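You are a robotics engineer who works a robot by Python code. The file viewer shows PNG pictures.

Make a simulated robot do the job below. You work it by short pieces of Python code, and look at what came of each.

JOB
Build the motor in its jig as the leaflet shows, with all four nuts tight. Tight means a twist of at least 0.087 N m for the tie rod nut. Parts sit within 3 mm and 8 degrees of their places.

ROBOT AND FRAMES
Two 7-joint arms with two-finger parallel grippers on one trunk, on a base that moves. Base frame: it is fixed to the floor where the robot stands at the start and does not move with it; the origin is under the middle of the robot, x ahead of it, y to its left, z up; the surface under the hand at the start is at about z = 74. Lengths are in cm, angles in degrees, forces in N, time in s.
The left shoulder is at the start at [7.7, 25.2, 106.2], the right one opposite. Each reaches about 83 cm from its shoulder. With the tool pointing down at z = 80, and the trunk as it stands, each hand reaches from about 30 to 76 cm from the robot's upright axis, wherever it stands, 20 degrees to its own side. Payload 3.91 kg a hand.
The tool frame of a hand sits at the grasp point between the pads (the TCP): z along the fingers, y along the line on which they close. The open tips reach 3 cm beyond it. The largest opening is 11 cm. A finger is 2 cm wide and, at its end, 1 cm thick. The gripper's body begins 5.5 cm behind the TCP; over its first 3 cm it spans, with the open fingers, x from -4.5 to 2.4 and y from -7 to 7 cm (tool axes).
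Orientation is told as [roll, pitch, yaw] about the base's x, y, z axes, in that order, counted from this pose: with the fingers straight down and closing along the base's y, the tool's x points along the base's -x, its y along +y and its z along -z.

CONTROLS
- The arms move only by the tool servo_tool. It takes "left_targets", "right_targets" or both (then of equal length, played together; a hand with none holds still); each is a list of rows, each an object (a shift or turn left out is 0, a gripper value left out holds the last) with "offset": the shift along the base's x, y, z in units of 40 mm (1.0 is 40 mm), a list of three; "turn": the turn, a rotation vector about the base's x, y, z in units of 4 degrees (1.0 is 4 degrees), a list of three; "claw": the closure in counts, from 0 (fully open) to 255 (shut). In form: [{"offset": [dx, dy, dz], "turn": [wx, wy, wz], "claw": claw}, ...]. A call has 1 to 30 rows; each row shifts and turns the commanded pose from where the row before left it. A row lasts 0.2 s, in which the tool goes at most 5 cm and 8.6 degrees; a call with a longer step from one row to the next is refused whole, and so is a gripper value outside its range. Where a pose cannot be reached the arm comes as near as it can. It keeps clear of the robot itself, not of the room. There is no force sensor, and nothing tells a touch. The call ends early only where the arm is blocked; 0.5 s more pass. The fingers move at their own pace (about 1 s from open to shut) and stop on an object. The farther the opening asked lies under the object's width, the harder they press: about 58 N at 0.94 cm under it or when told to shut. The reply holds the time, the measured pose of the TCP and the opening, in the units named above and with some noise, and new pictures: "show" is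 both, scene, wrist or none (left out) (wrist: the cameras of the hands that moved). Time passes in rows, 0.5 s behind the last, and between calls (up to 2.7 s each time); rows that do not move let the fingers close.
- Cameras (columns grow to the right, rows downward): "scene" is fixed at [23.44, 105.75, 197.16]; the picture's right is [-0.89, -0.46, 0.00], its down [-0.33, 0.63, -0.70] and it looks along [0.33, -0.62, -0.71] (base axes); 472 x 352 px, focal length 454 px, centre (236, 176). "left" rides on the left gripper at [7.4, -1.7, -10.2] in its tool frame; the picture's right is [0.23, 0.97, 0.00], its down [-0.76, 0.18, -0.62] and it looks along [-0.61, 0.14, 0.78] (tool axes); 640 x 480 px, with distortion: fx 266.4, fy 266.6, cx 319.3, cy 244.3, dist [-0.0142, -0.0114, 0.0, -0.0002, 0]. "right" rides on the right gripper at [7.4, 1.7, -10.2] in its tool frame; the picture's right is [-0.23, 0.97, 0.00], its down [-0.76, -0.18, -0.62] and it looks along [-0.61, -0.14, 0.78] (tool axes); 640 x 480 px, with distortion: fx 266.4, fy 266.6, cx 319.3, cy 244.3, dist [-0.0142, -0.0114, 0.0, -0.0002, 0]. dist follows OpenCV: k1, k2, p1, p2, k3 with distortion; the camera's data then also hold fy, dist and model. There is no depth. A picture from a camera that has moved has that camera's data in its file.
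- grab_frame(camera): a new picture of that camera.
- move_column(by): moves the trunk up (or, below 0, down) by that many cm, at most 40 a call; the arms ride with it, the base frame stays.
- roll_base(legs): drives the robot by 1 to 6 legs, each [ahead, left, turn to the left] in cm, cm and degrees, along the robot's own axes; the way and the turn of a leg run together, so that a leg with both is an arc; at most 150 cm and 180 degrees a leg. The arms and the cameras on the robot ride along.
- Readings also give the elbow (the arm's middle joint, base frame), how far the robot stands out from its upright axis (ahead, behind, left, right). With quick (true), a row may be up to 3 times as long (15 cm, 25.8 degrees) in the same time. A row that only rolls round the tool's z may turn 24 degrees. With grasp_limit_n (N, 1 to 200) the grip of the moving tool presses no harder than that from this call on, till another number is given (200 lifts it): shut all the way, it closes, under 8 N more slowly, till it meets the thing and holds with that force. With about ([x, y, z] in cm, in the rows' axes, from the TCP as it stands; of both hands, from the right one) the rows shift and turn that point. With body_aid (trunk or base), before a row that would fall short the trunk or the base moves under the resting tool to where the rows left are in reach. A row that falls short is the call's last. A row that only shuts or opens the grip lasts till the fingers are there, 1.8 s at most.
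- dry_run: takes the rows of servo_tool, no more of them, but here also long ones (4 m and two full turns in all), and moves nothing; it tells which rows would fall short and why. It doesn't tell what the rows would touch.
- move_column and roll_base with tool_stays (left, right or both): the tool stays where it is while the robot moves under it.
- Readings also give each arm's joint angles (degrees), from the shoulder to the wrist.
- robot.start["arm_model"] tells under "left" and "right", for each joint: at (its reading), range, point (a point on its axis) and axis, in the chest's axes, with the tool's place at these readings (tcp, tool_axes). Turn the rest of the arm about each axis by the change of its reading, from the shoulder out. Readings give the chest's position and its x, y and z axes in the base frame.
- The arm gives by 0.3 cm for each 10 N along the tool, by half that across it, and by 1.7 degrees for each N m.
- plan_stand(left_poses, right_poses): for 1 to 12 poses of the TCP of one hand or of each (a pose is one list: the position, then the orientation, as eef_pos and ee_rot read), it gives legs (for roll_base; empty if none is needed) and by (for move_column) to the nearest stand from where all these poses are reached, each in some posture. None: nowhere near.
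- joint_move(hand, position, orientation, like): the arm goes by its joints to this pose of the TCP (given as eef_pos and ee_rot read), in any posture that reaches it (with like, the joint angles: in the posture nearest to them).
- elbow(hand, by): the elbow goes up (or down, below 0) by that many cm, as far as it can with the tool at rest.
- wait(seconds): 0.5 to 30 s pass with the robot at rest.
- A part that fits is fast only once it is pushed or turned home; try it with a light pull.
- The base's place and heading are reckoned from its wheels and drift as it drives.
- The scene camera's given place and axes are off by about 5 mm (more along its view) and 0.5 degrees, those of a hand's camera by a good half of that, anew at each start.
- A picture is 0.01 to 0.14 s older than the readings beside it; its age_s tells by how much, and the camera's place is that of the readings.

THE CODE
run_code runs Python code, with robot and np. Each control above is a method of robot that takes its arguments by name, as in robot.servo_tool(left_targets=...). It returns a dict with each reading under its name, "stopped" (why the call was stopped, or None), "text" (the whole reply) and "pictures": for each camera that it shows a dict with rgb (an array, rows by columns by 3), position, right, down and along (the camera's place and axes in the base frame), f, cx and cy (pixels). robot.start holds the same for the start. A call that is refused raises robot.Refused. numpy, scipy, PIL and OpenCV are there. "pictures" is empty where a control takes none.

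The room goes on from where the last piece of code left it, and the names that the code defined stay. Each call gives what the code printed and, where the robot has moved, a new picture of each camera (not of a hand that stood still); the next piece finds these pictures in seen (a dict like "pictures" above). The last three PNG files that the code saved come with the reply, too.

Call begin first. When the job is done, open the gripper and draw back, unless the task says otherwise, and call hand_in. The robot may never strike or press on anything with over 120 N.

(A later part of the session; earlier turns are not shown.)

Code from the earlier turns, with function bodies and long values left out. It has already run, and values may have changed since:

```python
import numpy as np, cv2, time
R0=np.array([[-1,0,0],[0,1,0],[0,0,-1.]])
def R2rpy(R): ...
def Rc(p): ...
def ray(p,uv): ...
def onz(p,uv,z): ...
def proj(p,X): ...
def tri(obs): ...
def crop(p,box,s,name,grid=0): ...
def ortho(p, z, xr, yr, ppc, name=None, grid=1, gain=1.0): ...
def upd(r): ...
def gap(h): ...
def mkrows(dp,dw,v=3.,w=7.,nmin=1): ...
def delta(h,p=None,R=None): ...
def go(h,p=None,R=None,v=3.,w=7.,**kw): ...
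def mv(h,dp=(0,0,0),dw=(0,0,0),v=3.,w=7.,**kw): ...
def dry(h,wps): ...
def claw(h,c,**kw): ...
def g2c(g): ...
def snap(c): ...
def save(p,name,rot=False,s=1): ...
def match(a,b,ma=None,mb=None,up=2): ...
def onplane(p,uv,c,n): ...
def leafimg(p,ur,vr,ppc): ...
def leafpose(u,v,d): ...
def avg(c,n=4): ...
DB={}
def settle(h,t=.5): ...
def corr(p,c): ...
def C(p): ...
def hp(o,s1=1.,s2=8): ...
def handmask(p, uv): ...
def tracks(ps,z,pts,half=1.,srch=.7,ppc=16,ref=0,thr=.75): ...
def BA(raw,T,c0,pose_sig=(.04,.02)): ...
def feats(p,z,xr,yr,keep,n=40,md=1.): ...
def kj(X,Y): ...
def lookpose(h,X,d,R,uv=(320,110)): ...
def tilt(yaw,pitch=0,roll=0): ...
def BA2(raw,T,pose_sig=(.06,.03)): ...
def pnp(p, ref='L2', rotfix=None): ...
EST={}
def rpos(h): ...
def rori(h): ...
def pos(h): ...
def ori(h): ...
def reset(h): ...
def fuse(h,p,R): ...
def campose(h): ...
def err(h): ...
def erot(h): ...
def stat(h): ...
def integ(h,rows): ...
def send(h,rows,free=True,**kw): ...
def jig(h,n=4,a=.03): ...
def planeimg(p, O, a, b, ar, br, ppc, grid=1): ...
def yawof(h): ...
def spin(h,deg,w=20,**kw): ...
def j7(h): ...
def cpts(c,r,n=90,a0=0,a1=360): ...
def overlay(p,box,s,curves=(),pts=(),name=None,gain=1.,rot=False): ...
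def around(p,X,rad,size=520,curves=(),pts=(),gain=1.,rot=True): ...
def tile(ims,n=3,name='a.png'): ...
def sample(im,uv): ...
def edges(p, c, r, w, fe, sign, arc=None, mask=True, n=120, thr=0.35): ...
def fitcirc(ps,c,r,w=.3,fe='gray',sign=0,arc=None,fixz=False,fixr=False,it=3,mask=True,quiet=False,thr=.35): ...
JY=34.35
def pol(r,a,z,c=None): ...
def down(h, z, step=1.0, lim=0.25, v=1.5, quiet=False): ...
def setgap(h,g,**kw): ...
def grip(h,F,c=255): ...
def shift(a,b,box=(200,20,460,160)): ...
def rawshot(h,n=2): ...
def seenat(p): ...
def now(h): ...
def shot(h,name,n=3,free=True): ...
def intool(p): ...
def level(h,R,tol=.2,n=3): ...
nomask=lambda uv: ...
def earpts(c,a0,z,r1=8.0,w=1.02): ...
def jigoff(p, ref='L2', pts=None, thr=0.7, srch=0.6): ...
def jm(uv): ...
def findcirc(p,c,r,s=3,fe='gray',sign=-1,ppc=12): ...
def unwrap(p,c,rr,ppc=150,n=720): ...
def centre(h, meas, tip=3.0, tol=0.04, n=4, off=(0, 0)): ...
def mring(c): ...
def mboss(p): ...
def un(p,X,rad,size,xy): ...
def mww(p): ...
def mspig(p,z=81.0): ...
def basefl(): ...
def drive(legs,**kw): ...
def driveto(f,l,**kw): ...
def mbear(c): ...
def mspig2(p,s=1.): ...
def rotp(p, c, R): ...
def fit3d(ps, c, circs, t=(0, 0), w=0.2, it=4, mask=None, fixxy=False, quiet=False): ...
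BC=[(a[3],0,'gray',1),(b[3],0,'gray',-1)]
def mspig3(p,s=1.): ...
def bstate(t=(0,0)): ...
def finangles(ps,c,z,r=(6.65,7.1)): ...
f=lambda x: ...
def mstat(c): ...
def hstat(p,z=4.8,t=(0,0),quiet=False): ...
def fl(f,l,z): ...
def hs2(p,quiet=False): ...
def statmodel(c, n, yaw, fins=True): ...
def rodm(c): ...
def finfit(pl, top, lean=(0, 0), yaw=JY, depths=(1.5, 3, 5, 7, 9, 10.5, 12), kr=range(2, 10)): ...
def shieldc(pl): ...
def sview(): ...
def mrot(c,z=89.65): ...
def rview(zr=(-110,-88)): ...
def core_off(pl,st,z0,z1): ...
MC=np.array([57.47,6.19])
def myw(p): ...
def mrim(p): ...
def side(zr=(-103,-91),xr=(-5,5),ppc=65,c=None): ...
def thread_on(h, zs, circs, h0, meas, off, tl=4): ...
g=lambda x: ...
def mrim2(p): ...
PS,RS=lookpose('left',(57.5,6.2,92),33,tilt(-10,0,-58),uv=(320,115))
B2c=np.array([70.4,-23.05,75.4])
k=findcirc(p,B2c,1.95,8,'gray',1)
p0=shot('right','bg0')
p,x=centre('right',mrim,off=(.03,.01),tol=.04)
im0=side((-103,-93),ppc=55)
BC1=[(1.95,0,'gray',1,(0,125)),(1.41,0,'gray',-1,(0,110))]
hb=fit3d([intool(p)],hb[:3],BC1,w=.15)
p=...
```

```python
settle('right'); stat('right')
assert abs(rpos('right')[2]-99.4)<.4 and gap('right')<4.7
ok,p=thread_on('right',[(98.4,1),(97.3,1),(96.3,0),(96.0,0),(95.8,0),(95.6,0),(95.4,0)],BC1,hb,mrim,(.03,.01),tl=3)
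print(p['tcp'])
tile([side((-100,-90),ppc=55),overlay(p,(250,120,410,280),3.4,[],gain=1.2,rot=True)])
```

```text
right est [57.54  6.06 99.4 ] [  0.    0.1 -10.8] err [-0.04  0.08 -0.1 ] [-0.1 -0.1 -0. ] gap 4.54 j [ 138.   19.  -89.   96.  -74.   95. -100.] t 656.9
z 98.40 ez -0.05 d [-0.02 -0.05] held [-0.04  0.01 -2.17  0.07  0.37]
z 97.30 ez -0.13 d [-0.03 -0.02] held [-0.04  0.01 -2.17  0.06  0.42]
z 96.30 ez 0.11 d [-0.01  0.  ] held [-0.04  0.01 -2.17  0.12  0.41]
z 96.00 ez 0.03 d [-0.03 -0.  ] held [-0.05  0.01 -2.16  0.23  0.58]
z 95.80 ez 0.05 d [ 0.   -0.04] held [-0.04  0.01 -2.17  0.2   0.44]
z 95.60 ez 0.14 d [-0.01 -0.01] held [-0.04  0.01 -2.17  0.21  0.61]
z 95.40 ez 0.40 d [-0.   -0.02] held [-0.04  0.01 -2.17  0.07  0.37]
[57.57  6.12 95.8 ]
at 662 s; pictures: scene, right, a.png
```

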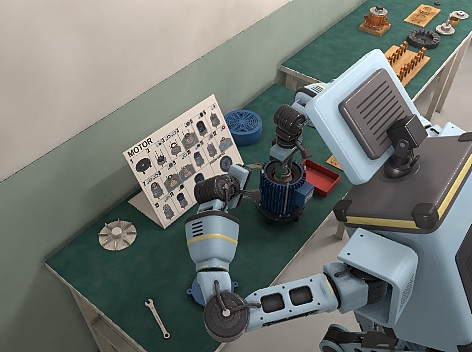

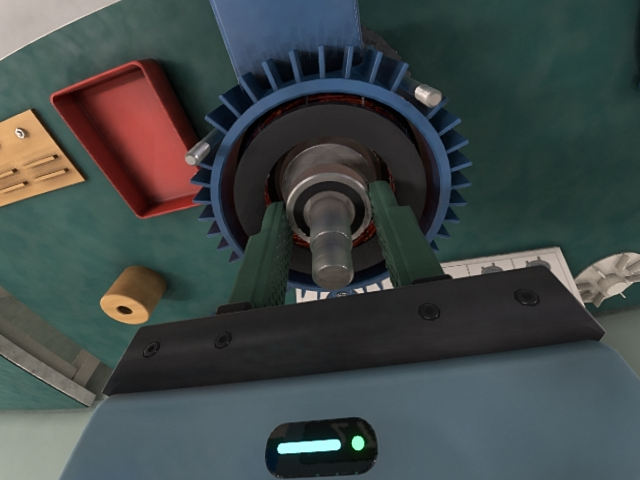

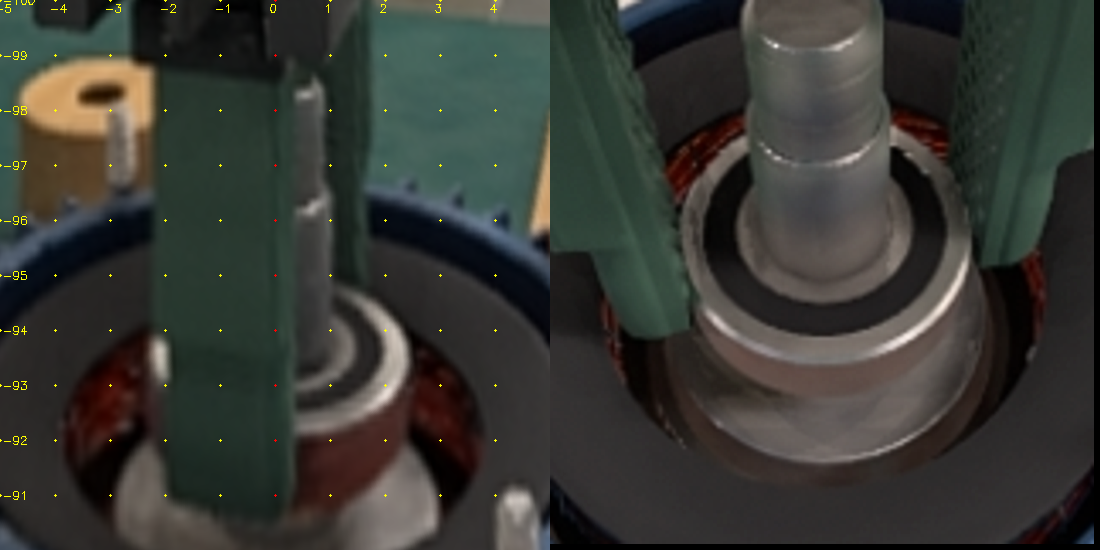

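```python
send('right',mkrows((0,0,.3),(0,0,0)),free=False); setgap('right',5.0); settle('right'); mv('right',(0,0,8),v=2); settle('right')
p=shot('right','bp3'); x=mrim(p); print(x); y=fit3d([p],(*x[:2],93.65),BC1,w=.2)
print(fit3d([p],(*x[:2],93.05),[(5.31,0,'gray',-1),(3.78,-.55,'gray',1,(0,70))],w=.2))
go('right',(52,-20,104),tilt(-60)); SH=np.array([45.3,-40.95,75.64]); setgap('right',3.8)
go('right',(*SH[:2],92),tilt(-100.65)); go('right',(*SH[:2],79.8),v=2); settle('right',1); stat('right')
def msh(p):
    k=findcirc(p,SH,1.47,1.2,'gray',-1); return fitcirc([p],k,1.47,.2,'gray',-1,fixz=True,mask=nomask,quiet=True)
p,x=centre('right',msh,tol=.06)
save(overlay(p,(250,110,410,250),5,[cpts(x[:3],x[3],24)],gain=1.1,rot=True),'a.png')
```

```text
[57.56  6.19 93.48  5.9 ]
fit3d [57.54  6.16 93.54  0.4   0.57] n 156 mad 0.015
fit3d [57.51  6.22 93.12  0.2   0.09] n 151 mad 0.018
[57.51  6.22 93.12  0.2   0.09]
right est [ 45.39 -40.96  79.68] [   0.1   -0.4 -100.6] err [ 0.09 -0.01 -0.11] [-0. -0.  0.] gap 3.82 j [ 122.   84. -103.  100.  -93.   77.  -72.] t 673.2
  tcp [ 45.47 -40.91  79.6 ] [   0.    -0.4 -100.6] target [ 45.44 -40.96  75.64   1.47] d [-0.03 -0.03]
at 673 s; pictures: scene, right, a.png
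```

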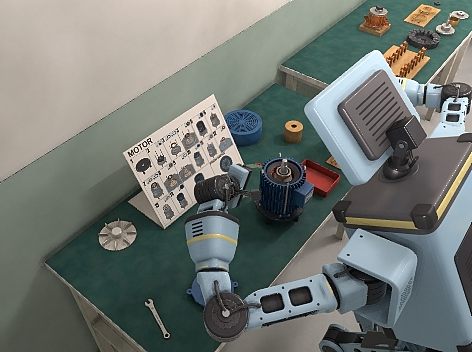

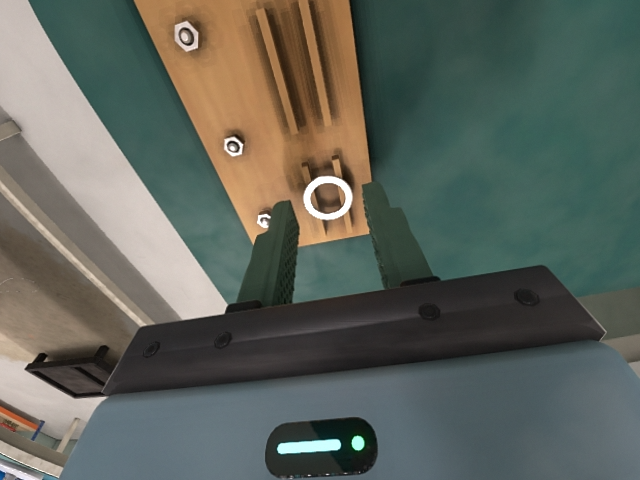

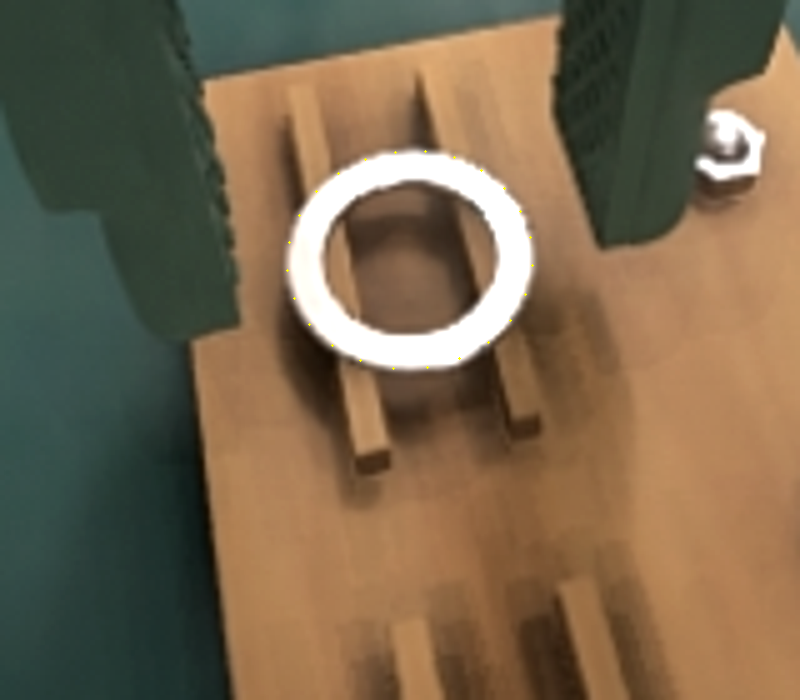

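```python
down('right',78.28,step=.7,lim=.22)
grip('right',12); p0=shot('right','hg0')
mv('right',(0,0,2),v=1); settle('right'); p=shot('right','hg1'); stat('right')
HC=[(1.47,0,'gray',-1),(1.06,0,'gray',1)]
hh=fit3d([intool(p)],(0,0,-2.7),HC,w=.15); print(p0['tcp'])
im0=overlay(p,(270,150,390,260),4.8,[],gain=1.1,rot=True)
assert 2.4<gap('right')<3.1 and abs(hh[2]+2.7)<.4
go('right',(47,-36,104)); go('right',(52,-15,104),tilt(-10.65)); go('right',(*MC,103),tilt(-10.65)); go('right',(*MC,101.9),v=1); settle('right'); stat('right')
p,x=centre('right',mrim,off=(-hh[0]-.3*(hh[2]+2.7),hh[1]),tol=.04)
tile([im0,side((-103,-93),ppc=53),overlay(p,(270,150,390,260),4.8,[],gain=1.2,rot=True)])
```

```text
z 78.94 [ 0.05  0.05 -0.01] [-0. -0.  0.]
z 78.28 [ 0.03  0.06 -0.07] [-0. -0.  0.]
grip gap 2.82
right est [ 45.4  -40.88  80.29] [   0.1   -0.4 -100.6] err [-0.06  0.11  0.02] [-0. -0.  0.] gap 2.82 j [ 122.   84. -103.  100.  -93.   78.  -72.] t 677.2
fit3d [ 0.08  0.01 -2.66 -0.19 -0.6 ] n 198 mad 0.012
[ 45.45 -40.89  78.22]
right est [ 57.45   6.15 101.94] [  0.2   0.1 -10.5] err [-0.04 -0.08  0.04] [ 0.  0. -0.] gap 2.82 j [ 139.   19.  -87.   95.  -73.   97. -101.] t 685.6
  tcp [ 57.46   6.1  101.96] [  0.2  -0.  -10.5] target [57.53  6.14 93.5   5.9 ] d [-0.02  0.04]
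at 686 s; pictures: scene, right, a.png
```

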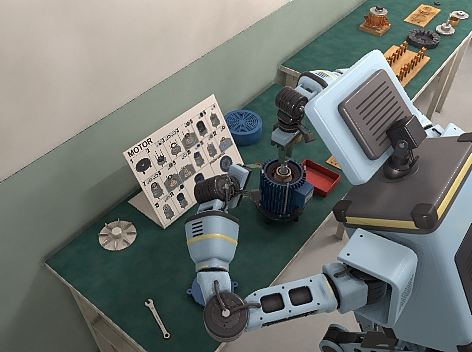

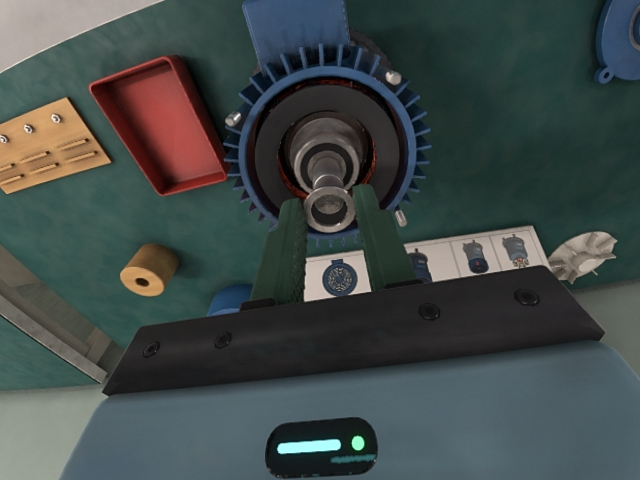

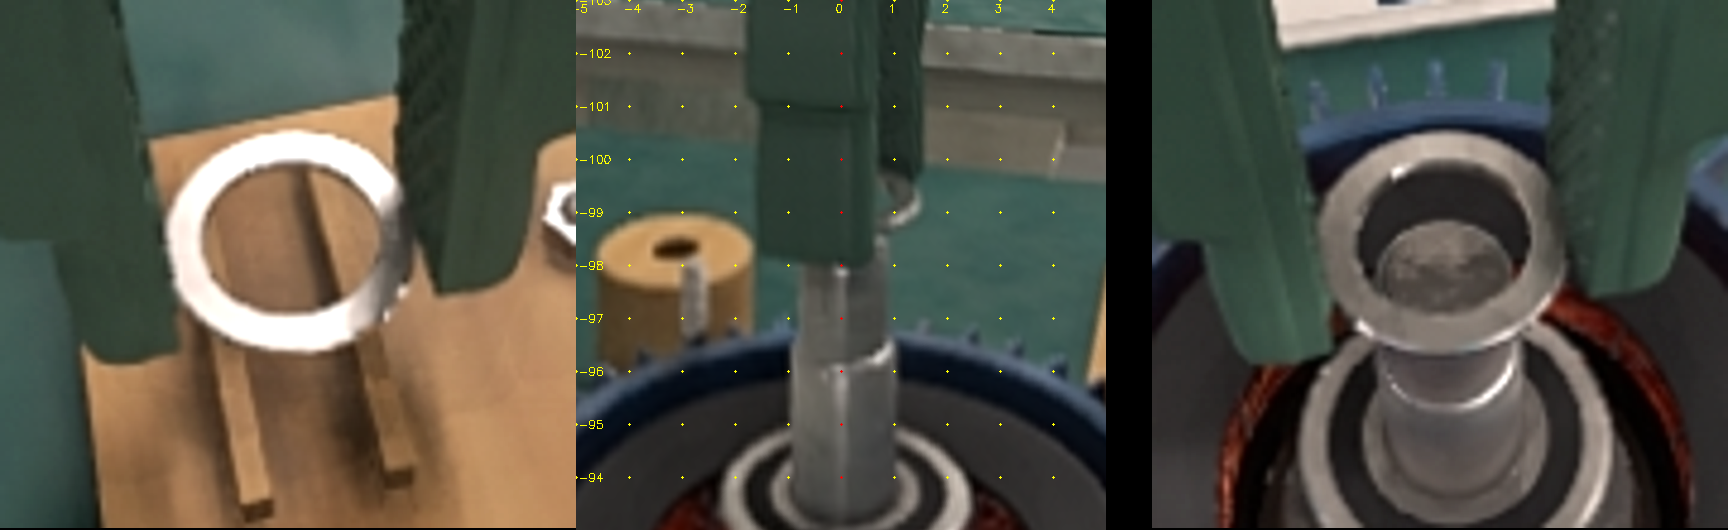

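```python
def feed(h,zs,meas,off):
    for z,cen in zs:
        send(h,mkrows((0,0,z-pos(h)[2]),(0,0,0),v=.5),free=False)
        p=shot(h,'tmp',free=False); x=meas(p); c=p['tcp']+p['R']@np.array([off[0],off[1],3]); d=x[:2]-c[:2]; ez=p['tcp'][2]-pos(h)[2]
        print('z %.2f ez %.2f'%(pos(h)[2],ez),'d',d.round(2))
        if ez>.3: return False,p
        if cen and np.abs(d).max()>.03: send(h,mkrows((*np.clip(d*.7,-.1,.1),0),(0,0,0)),free=False)
    return True,p
ok,p=feed('right',[(100.5,1),(99.7,1),(99.5,1),(99.3,1),(99.1,0),(98.7,0)],mrim,(-.09,.01))
im0=overlay(p,(270,150,390,270),4.8,[],gain=1.2,rot=True)
y=fit3d([intool(p)],hh[:3],[(1.47,0,'gray',0,(0,70))],w=.12)
tile([im0,side((-101,-91),ppc=57)])
```

```text
z 100.50 ez -0.02 d [-0.04  0.17]
z 99.70 ez 0.03 d [-0.02 -0.01]
z 99.50 ez 0.08 d [-0.03 -0.01]
z 99.30 ez 0.03 d [-0.03 -0.01]
z 99.10 ez 0.08 d [-0.05 -0.01]
z 98.70 ez 0.05 d [-0.05 -0.02]
fit3d [ -6.5    0.87  10.98  78.07 -28.24] n 35 mad 0.0
at 690 s; pictures: scene, right, a.png
```

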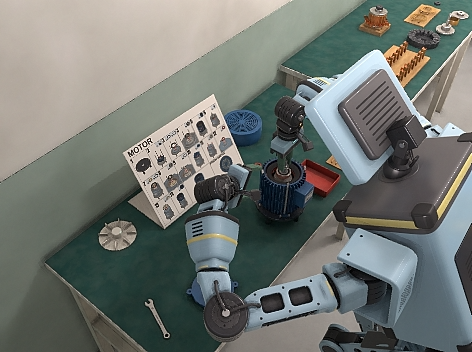

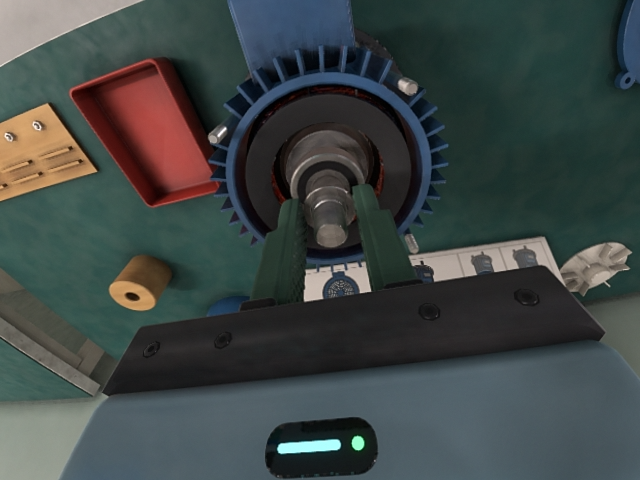

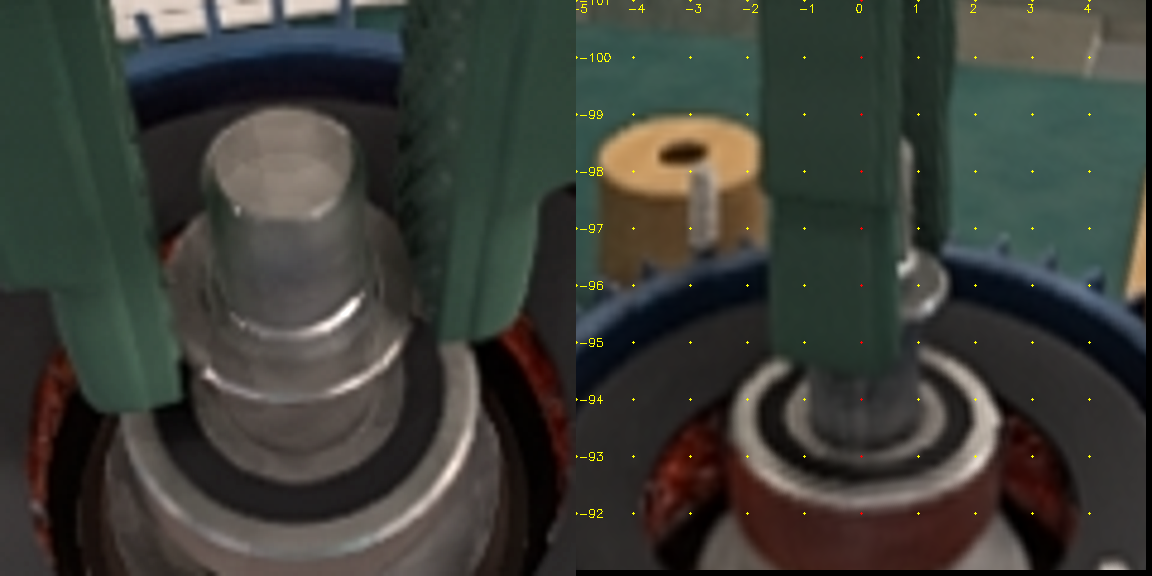

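```python
ok,p=feed('right',[(97.6,1),(96.85,0)],mrim,(-.06,.01))
setgap('right',4.2); settle('right',1); mv('right',(0,0,6),v=2); settle('right')
p=shot('right','hp1'); x=mrim(p); print(x)
tile([side((-100,-90),ppc=70),overlay(p,(260,90,390,220),5.4,[],gain=1.3,rot=True)])
go('right',(52,-22,106),tilt(-30))
```

```text
z 97.60 ez 0.01 d [-0.01 -0.04]
z 96.85 ez -0.03 d [-0.04  0.01]
[57.5   6.14 93.49  5.9 ]
at 698 s; pictures: scene, right, a.png
```

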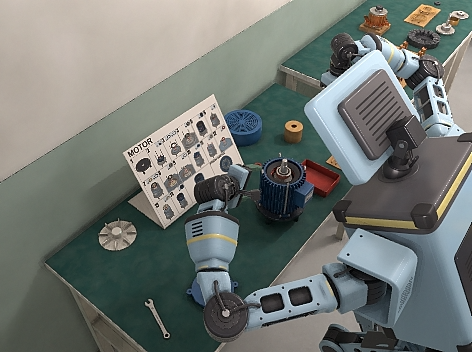

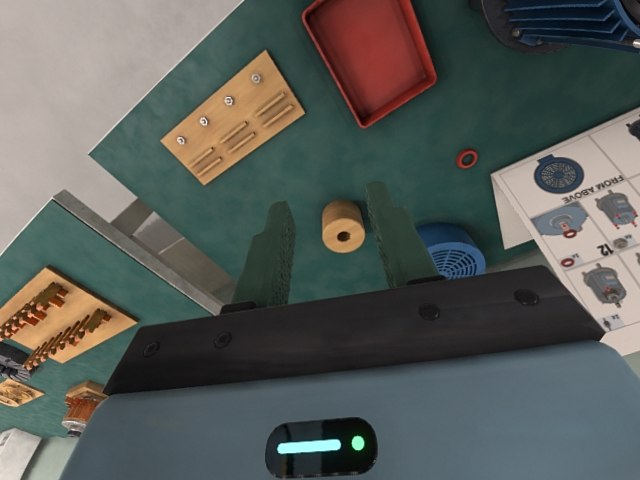

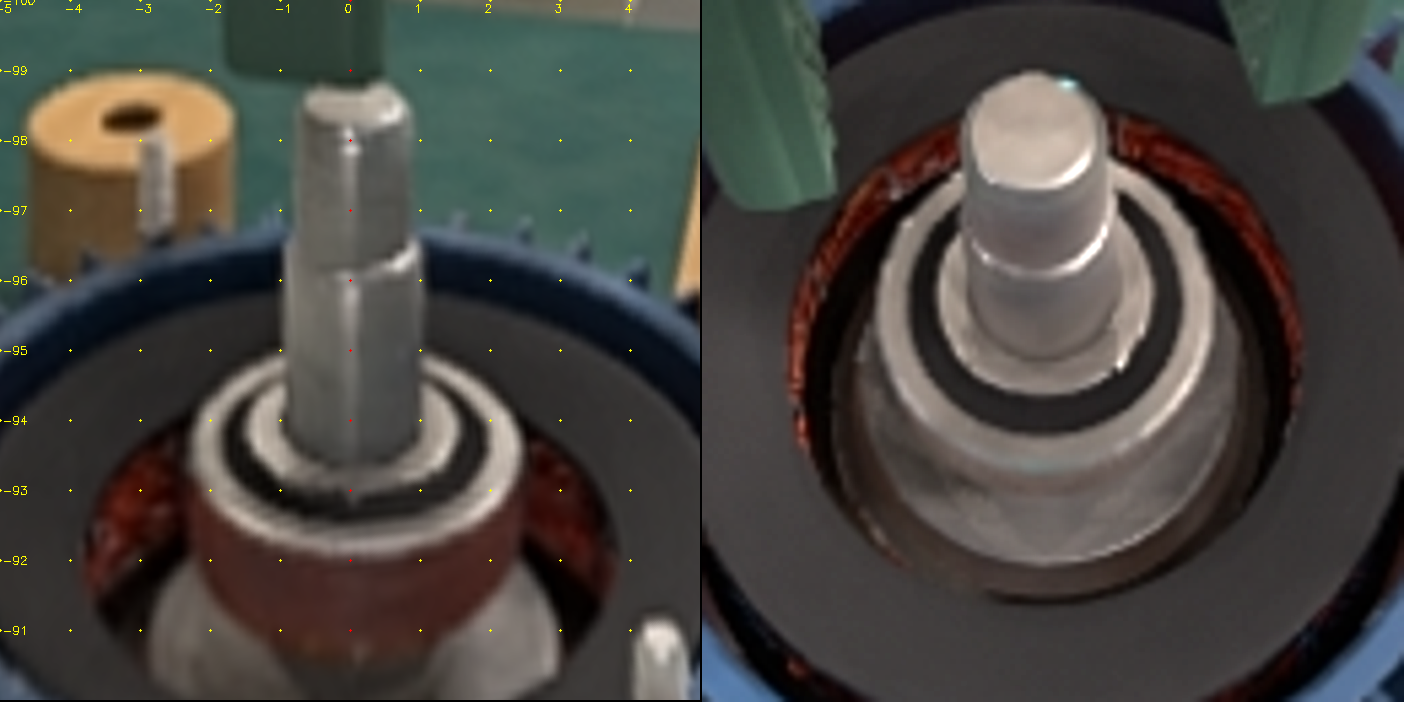

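```python
reset('left'); go('left',(60,35,104),tilt(0)); setgap('left',11)
UB=np.array([62.3,45.6,76])
ims=[]
for i,(yaw,z) in enumerate([(0,88),(90,86),(180,88)]):
    if i: spin('left',90)
    go('left',(*UB[:2],z),tilt(yaw)); settle('left'); p=shot('left','U%d'%i); stat('left')
    ims.append(around(p,UB,10,600,gain=1.4))
tile(ims)
```

```text
left est [62.41 45.67 87.91] [-0.1  0.2  0.1] err [ 0.08  0.06 -0.07] [-0.  -0.1  0. ] gap 11.01 j [ 119.   69.  -87.  114.  -90.   91. -126.] t 703.1
left est [62.27 45.57 85.94] [ 0. -0. 90.] err [-0.03 -0.06 -0.1 ] [ 0.1 -0.  -0.1] gap 11.01 j [117.  70. -87. 114. -92.  89. -36.] t 705.6
left est [62.31 45.57 88.02] [  0.    0.  179.9] err [ 0.01 -0.03  0.01] [ 0.   0.  -0.2] gap 11.01 j [118.  70. -83. 114. -90.  93.  54.] t 708.2
at 708 s; pictures: scene, left, a.png
```

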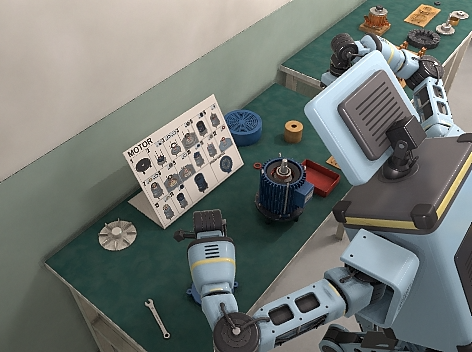

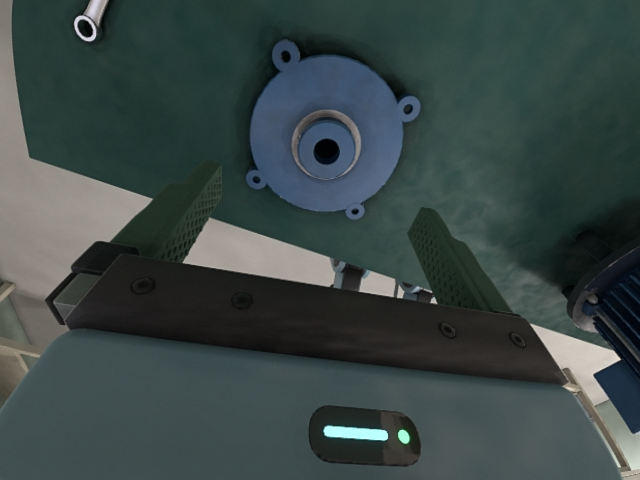

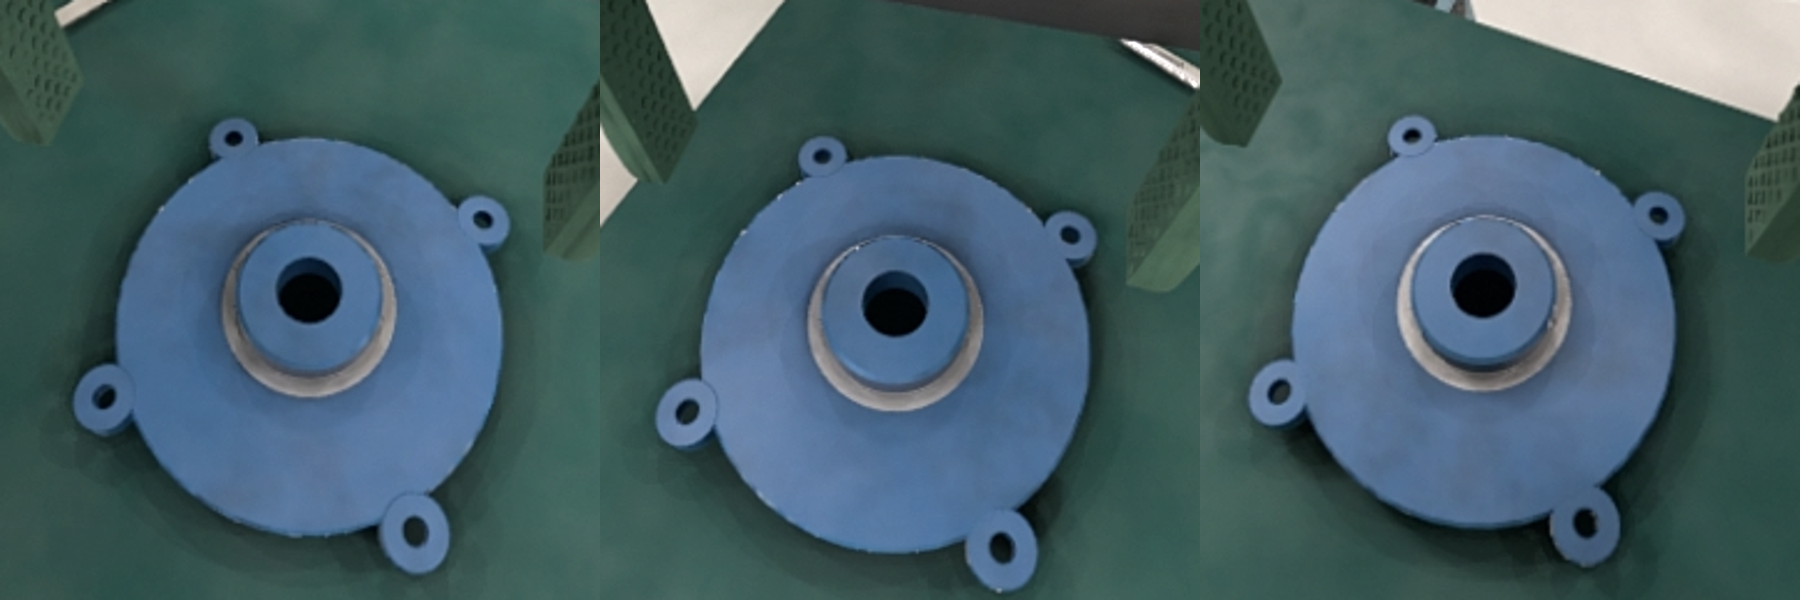

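```python
ps=[C('U%d'%i) for i in range(3)]
# ears: in view i (yaw 90*i) the same ear appears at the next picked place
E0=[(233,138),(104,398),(415,531),(482,219)];E1=[(222,157),(88,411),(403,548),(470,234)];E2=[(212,135),(78,392),(385,524),(458,215)]
EAR=[]
for k in range(4):
    X,e=tri([(ps[0],un(ps[0],UB,10,600,E0[k])),(ps[1],un(ps[1],UB,10,600,E1[(k-1)%4])),(ps[2],un(ps[2],UB,10,600,E2[(k-2)%4]))])
    a=fitcirc(ps,X,.36,.15,'gray',1,mask=nomask,quiet=True); b=fitcirc(ps,X,.9,.2,'gray',-1,mask=nomask,quiet=True); print(X,a,b); EAR.append(b)
EAR=np.array(EAR); uc=EAR[:,:3].mean(0); d=EAR[:,:2]-uc[:2]; UA=np.degrees(np.arctan2(d[:,1],d[:,0])); print(uc,np.linalg.norm(d,axis=1),UA%90)
hole=fitcirc(ps,(*uc[:2],uc[2]+1),1.05,.25,'gray',1,mask=nomask,arc=(0,100))
hub=fitcirc(ps,hole[:3],2.25,.25,'gray',0,mask=nomask,arc=(0,80))
ring=fitcirc(ps,uc,2.9,.25,'gray',-1,mask=nomask)
rim=fitcirc(ps,uc,6.35,.3,'gray',-1,mask=nomask)
save(unwrap(ps[1],uc,(.5,3.4)),'a.png')
```

```text
[67.84 49.47 75.63] [67.83 49.44 75.62  0.33] [67.83 49.45 75.62  0.95]
[58.   50.68 75.55] [58.01 50.67 75.65  0.34] [58.02 50.67 75.68  0.94]
[56.83 40.88 75.67] [56.83 40.89 75.68  0.35] [56.81 40.85 75.57  0.93]
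[66.64 39.66 75.66] [66.61 39.66 75.67  0.35] [66.6  39.67 75.71  0.94]
[62.32 45.16 75.65] [6.99 6.99 6.99 6.96] [37.85 37.92 38.04 37.95]
circle [62.32 45.17 76.89  1.06] n [66, 67, 67] mad 0.028
circle [62.26 45.02 76.9   2.35] n [53, 53, 53] mad 0.038
circle [62.31 45.17 75.71  2.92] n [98, 109, 117] mad 0.027
circle [62.32 45.15 75.55  6.41] n [106, 105, 106] mad 0.035
at 708 s; pictures: a.png
```

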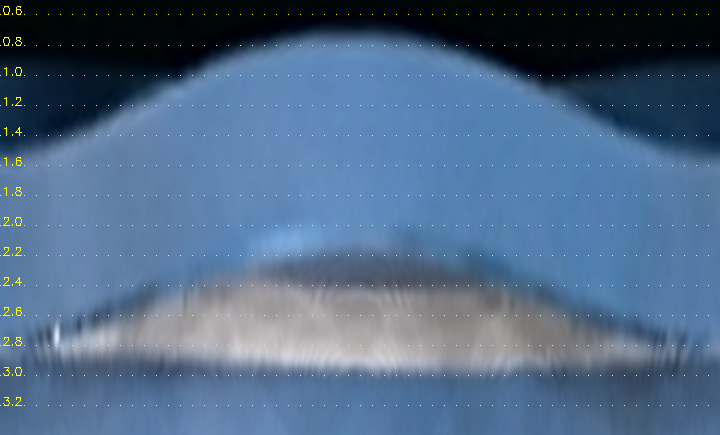

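```python
UC=np.array([62.32,45.16,75.68])
spin('left',-187); setgap('left',6.4); go('left',(*UC[:2],80.6),tilt(-7.05),v=2); settle('left'); level('left',tilt(-7.05))
def mub(p):
    k=findcirc(p,UC,2.92,1.5,'gray',-1); return fitcirc([p],k,2.92,.2,'gray',-1,fixz=True,fixr=True,mask=nomask,quiet=True)
p,x=centre('left',mub,tol=.04)
down('left',78.95,step=.85,lim=.2)
claw('left',255,grasp_limit_n=200); settle('left'); print(gap('left')); p0=shot('left','ug0')
upd(robot.servo_tool(left_targets=[dict(offset=[0,0,.1])]*6)); settle('left'); reset('left'); p=shot('left','ug1'); stat('left')
def hub_in_hand(p,z=-3.3,quiet=False):
    q=intool(p); E=[]
    for a in(135,225):
        E.append(fitcirc([q],pol(7,a,z,(0,0)),.94,.25,'gray',-1,fixz=True,mask=nomask,quiet=True))
    E=np.array(E); d=E[0]-E[1]
    y=fit3d([q],(0,0,z),[(6.4,0,'gray',-1),(2.92,0,'gray',-1,(0,70)),(1.06,1.22,'gray',1,(0,100))],w=.2,quiet=True)
    if not quiet: print('ears',E.round(2).tolist(),'yaw %.2f'%np.degrees(np.arctan2(-d[0],d[1])),'sep %.2f'%np.linalg.norm(d[:2]),'pose',y.round(2))
    return y,np.degrees(np.arctan2(-d[0],d[1]))
print(p0['tcp'],R2rpy(p0['R'])); hub_in_hand(p0); hu,hyaw=hub_in_hand(p)
save(overlay(p,(190,20,480,290),3.2,[],gain=1.4,rot=True),'a.png')
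```

```text
tcp [62.32 45.16 80.57] [-0.1  0.2 -7.4] target [62.31 45.18 75.68  2.92] d [-0.    0.03]
z 79.71 [0.1  0.   0.13] [-0.1  0.   0.1]
z 78.95 [-0.03 -0.03 -0.01] [0.  0.1 0.1]
4.67
left est [62.26 45.24 81.54] [-0.1  0.3 -7.3] err [0. 0. 0.] [0. 0. 0.] gap 4.67 j [ 110.   68.  -86.  113.  -97.   85. -133.] t 723.9
[62.27 45.15 78.95] [-0.08  0.25 -7.35]
ears [[-4.92, 4.98, -3.3, 0.96], [-4.87, -4.99, -3.3, 0.94]] yaw 0.29 sep 9.97 pose [ 0.03  0.01 -3.2   0.05  0.21]
ears [[-4.92, 4.98, -3.3, 0.95], [-4.87, -4.99, -3.3, 0.93]] yaw 0.26 sep 9.98 pose [ 0.03  0.01 -3.2   0.05 -0.09]
at 724 s; pictures: scene, left, a.png
```

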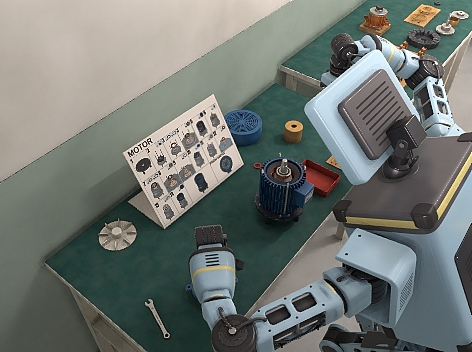

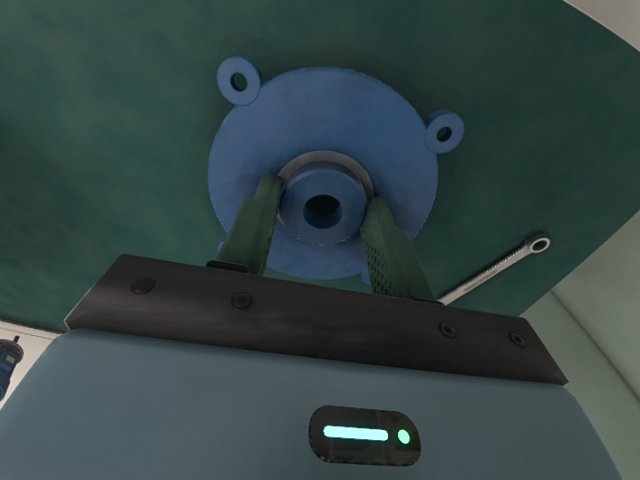

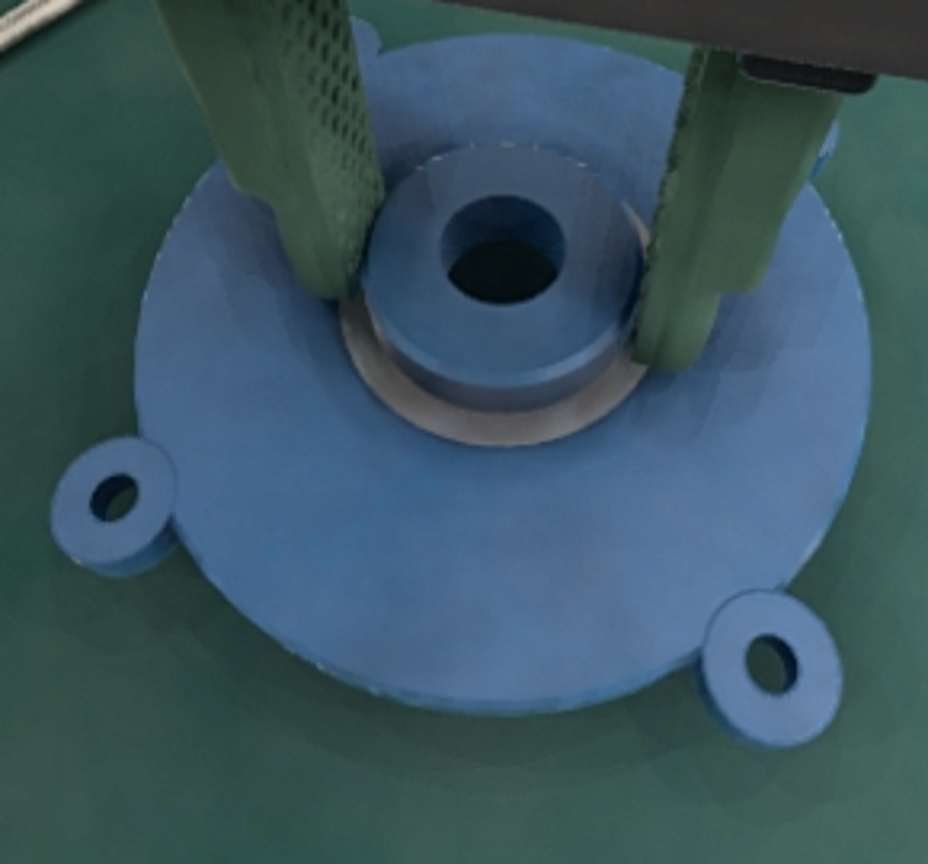

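```python
go('left',(62,42,105)); go('left',(*MC,105),tilt(-10.9),v=2.5); settle('left'); stat('left')
reset('right'); setgap('right',8)
PR,RR=lookpose('right',(57.5,6.2,95),33,tilt(-10,0,62),uv=(320,115)); print(PR)
r=dry('right',[(PR,RR)])
if 'every row' in r['text']: go('right',PR,RR); settle('right'); stat('right')
go('left',(*MC,102.5),v=1); level('left',tilt(-10.9))
p=shot('left','ug2'); hub_in_hand(p)
def rodtips(p,c=None,z=95.2,angs=(124.35,214.35)):
    c=MC if c is None else c; out=[]
    for a in angs:
        k=findcirc(p,pol(7,a,z,c),.2,.5,'gray',-1,ppc=40); out.append(fitcirc([p],k,.2,.1,'gray',-1,fixz=True,fixr=True,mask=nomask,quiet=True))
    return np.array(out)
T=rodtips(p); print(T)
tile([overlay(p,(190,20,480,200),3.4,[cpts(t[:3],.2,10) for t in T],gain=1.4,rot=True)])
```

```text
left est [ 57.38   6.11 104.92] [ -0.1  -0.1 -10.7] err [-0.03 -0.03 -0.08] [-0. -0.  0.] gap 4.67 j [ 141.    5.  -84.   82.  -72.  100. -102.] t 730.0
[ 54.28 -13.01 105.07]
every row is in reach
right est [ 54.3  -12.84 104.94] [ 61.8   0.2 -10.2] err [-0.02  0.08 -0.08] [-0.1  0.  -0.1] gap 8.04 j [ 118.   69.  -72.  106.  -38.   66. -147.] t 733.6
ears [[-4.93, 4.97, -3.3, 0.95], [-4.87, -4.99, -3.3, 0.94]] yaw 0.35 sep 9.96 pose [ 0.04  0.01 -3.21 -0.19 -0.05]
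[[53.07 11.65 95.2   0.2 ]
 [51.47  2.6  95.2   0.2 ]]
at 736 s; pictures: scene, right, left, a.png
```

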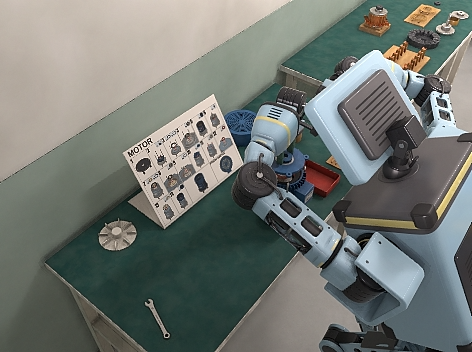

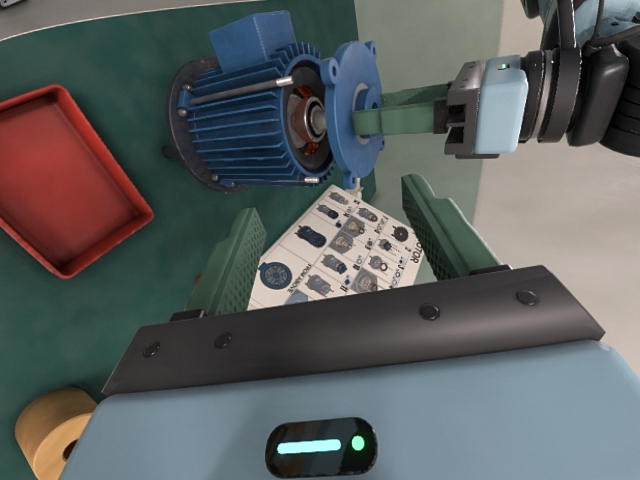

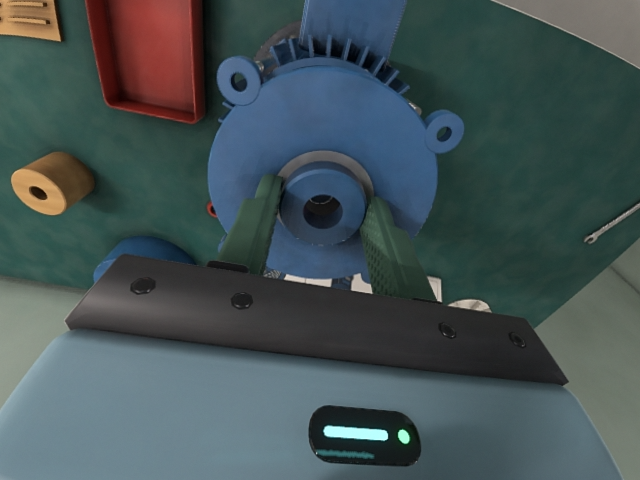

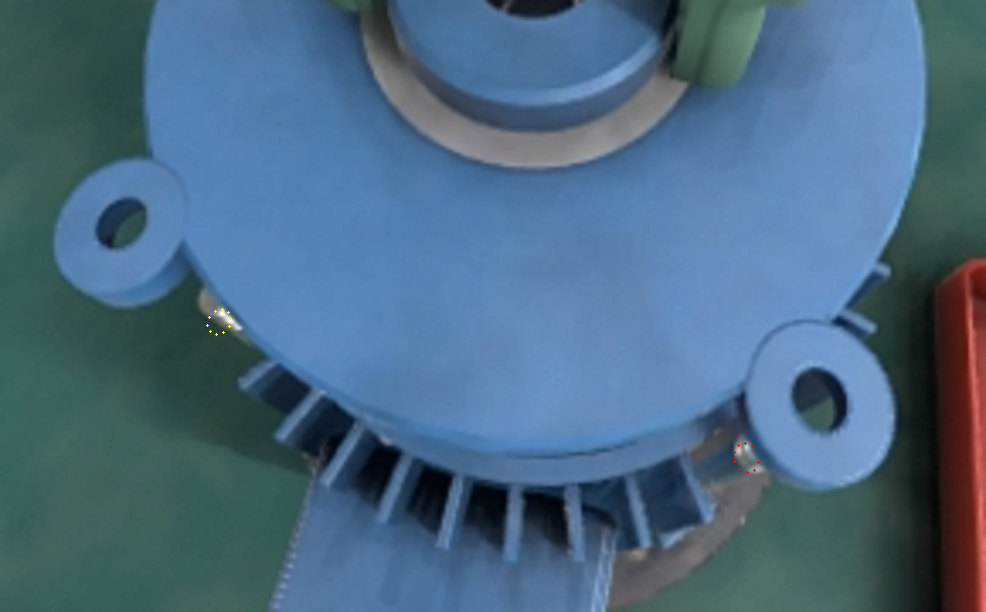

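```python
for n in('rp3','hp1','bp3'):
    q=C(n); c=mrim(q); out=[]
    for a in(34.35,124.35,214.35,304.35):
        X=pol(7,a,95.2,c); out.append(around(q,X,.9,200,[cpts(X,.2,12)],gain=1.1))
    print(n,c,finangles([q],c,93.3))
    DB['_'+n]=np.hstack(out)
save(np.vstack([DB['_'+n] for n in('rp3','hp1','bp3')]),'a.png')
def sideR(zr=(-101,-91),xr=(-8.5,8.5),ppc=75,curves=(),c=None,name='sr'):
    reset('right'); pr=shot('right',name); c=MC if c is None else c
    d=pr['position']-np.r_[c,0]; d[2]=0; d/=np.linalg.norm(d); u=np.cross([0,0,1],d)
    o=planeimg(pr,(*c,0),u,(0,0,-1),xr,zr,ppc,grid=0); o=np.clip(o*1.5,0,255).astype('u1')
    cols=[(255,255,0),(255,0,0),(0,255,255),(255,0,255)]
    for i,X in enumerate(curves):
        v=X-pr['position']; t=((np.r_[c,0]-pr['position'])@d)/(v@d); Y=pr['position']+v*t[:,None]
        for y in Y: cv2.circle(o,(int(((y-np.r_[c,0])@u-xr[0])*ppc),int((-y[2]-zr[0])*ppc)),1,cols[i%4],-1)
    return o,pr
def rodc(c,yaw=JY): return np.vstack([cpts(pol(7,yaw+90*i,95.2,c),.2,8) for i in range(4)]+[np.array([pol(7,yaw+90*i,z,c) for z in np.arange(91,95.2,.4)]) for i in range(4)])
def earc(p):
    M=p['R']@R0.T; return np.vstack([cpts(pol(7,45+hyaw+90*i,-3.24,hu),r,n) for i in range(4) for r,n in((.35,10),(.94,24))])@M.T+p['tcp']
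o,pr=sideR(zr=(-102,-91),curves=[rodc(MC),earc(p)]); save(o,'b.png')
```

```text
rp3 [57.51  6.18 93.45  5.9 ] [np.float64(7.278994611741599)]
hp1 [57.5   6.14 93.49  5.9 ] [np.float64(7.2717507123264005)]
bp3 [57.56  6.19 93.48  5.9 ] [np.float64(7.165620108538407)]
at 736 s; pictures: a.png, b.png
```

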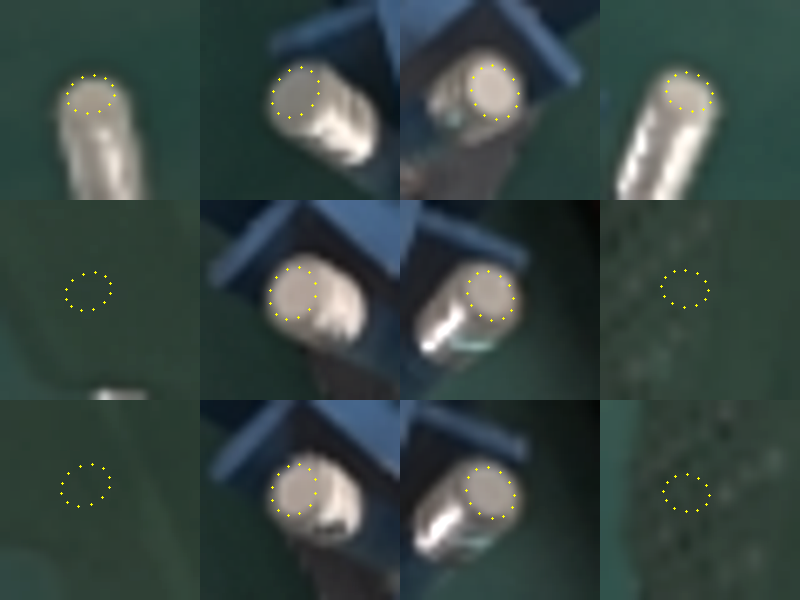

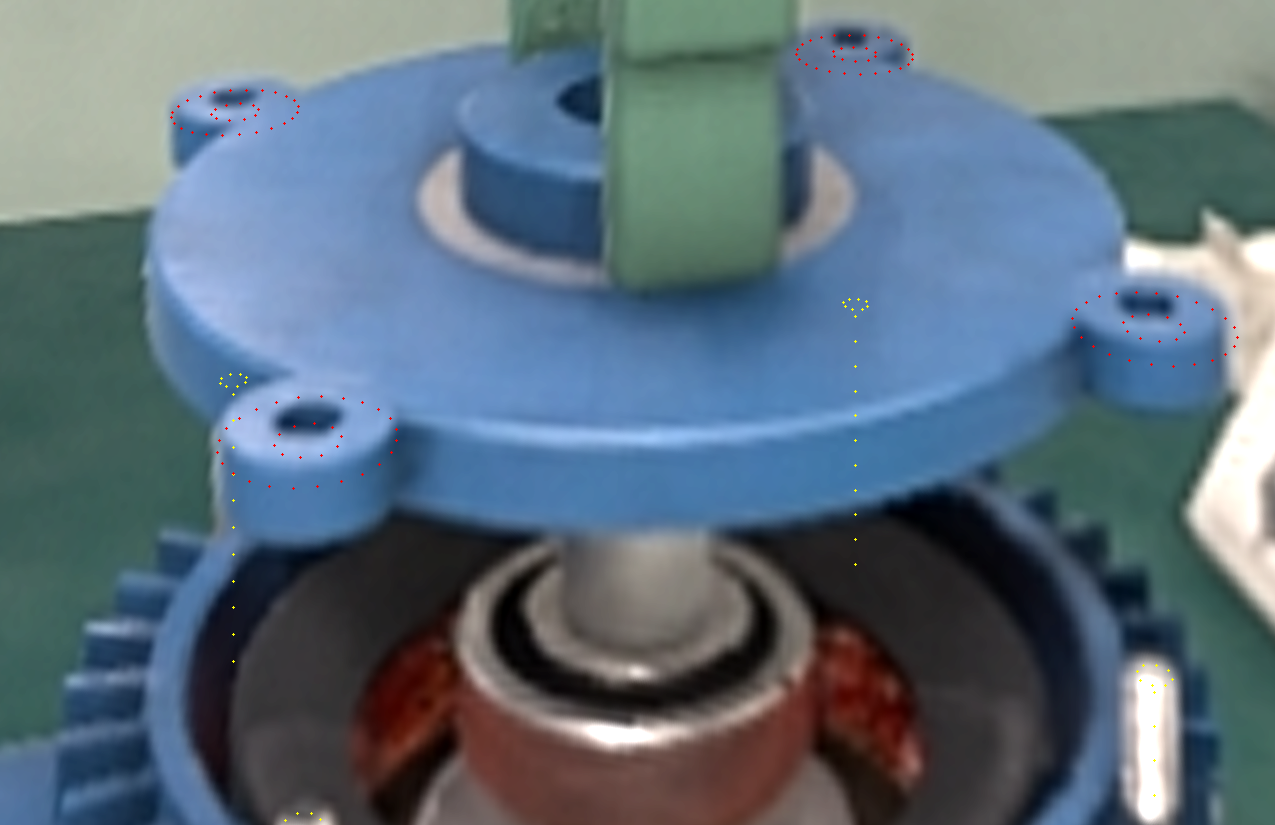

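```python
def mfins(p):
    return fitcirc([p],(*MC,93.47),6.41,.2,'gray',-1,fixr=True,fixz=True,arc=(0,40),mask=nomask,quiet=True)
EST['left'][0]=p['tcp'].copy()
ok=down('left',99.7,step=.7,lim=.25,v=.5)
p=shot('left','ug3'); hub_in_hand(p); print(p['tcp'],R2rpy(p['R']))
sh=fitcirc([p],(*MC,98.45),.72,.2,'gray',0,fixz=True,mask=nomask)
o,pr=sideR(zr=(-100,-89.5),curves=[rodc(MC),earc(p)]); save(o,'b.png')
save(overlay(p,(200,40,480,260),3.6,[cpts(sh[:3],sh[3],20),rodc(MC)[:32]],gain=1.4,rot=True),'a.png')
```

```text
z 101.73 [ 0.06 -0.04 -0.05] [ 0.  -0.1  0. ]
z 101.03 [ 0.13 -0.04 -0.02] [ 0.  -0.1  0. ]
z 100.33 [ 0.08  0.06 -0.07] [0. 0. 0.]
z 99.70 [0.02 0.02 0.  ] [ 0.  -0.1  0. ]
ears [[-4.92, 4.97, -3.3, 0.95], [-4.85, -4.98, -3.3, 0.95]] yaw 0.46 sep 9.95 pose [ 0.04  0.01 -3.21  0.03 -0.58]
[57.52  6.32 99.7 ] [  0.04  -0.06 -10.68]
circle [57.38  6.29 98.45  0.73] n [120] mad 0.012
at 739 s; pictures: scene, left, b.png, a.png
```

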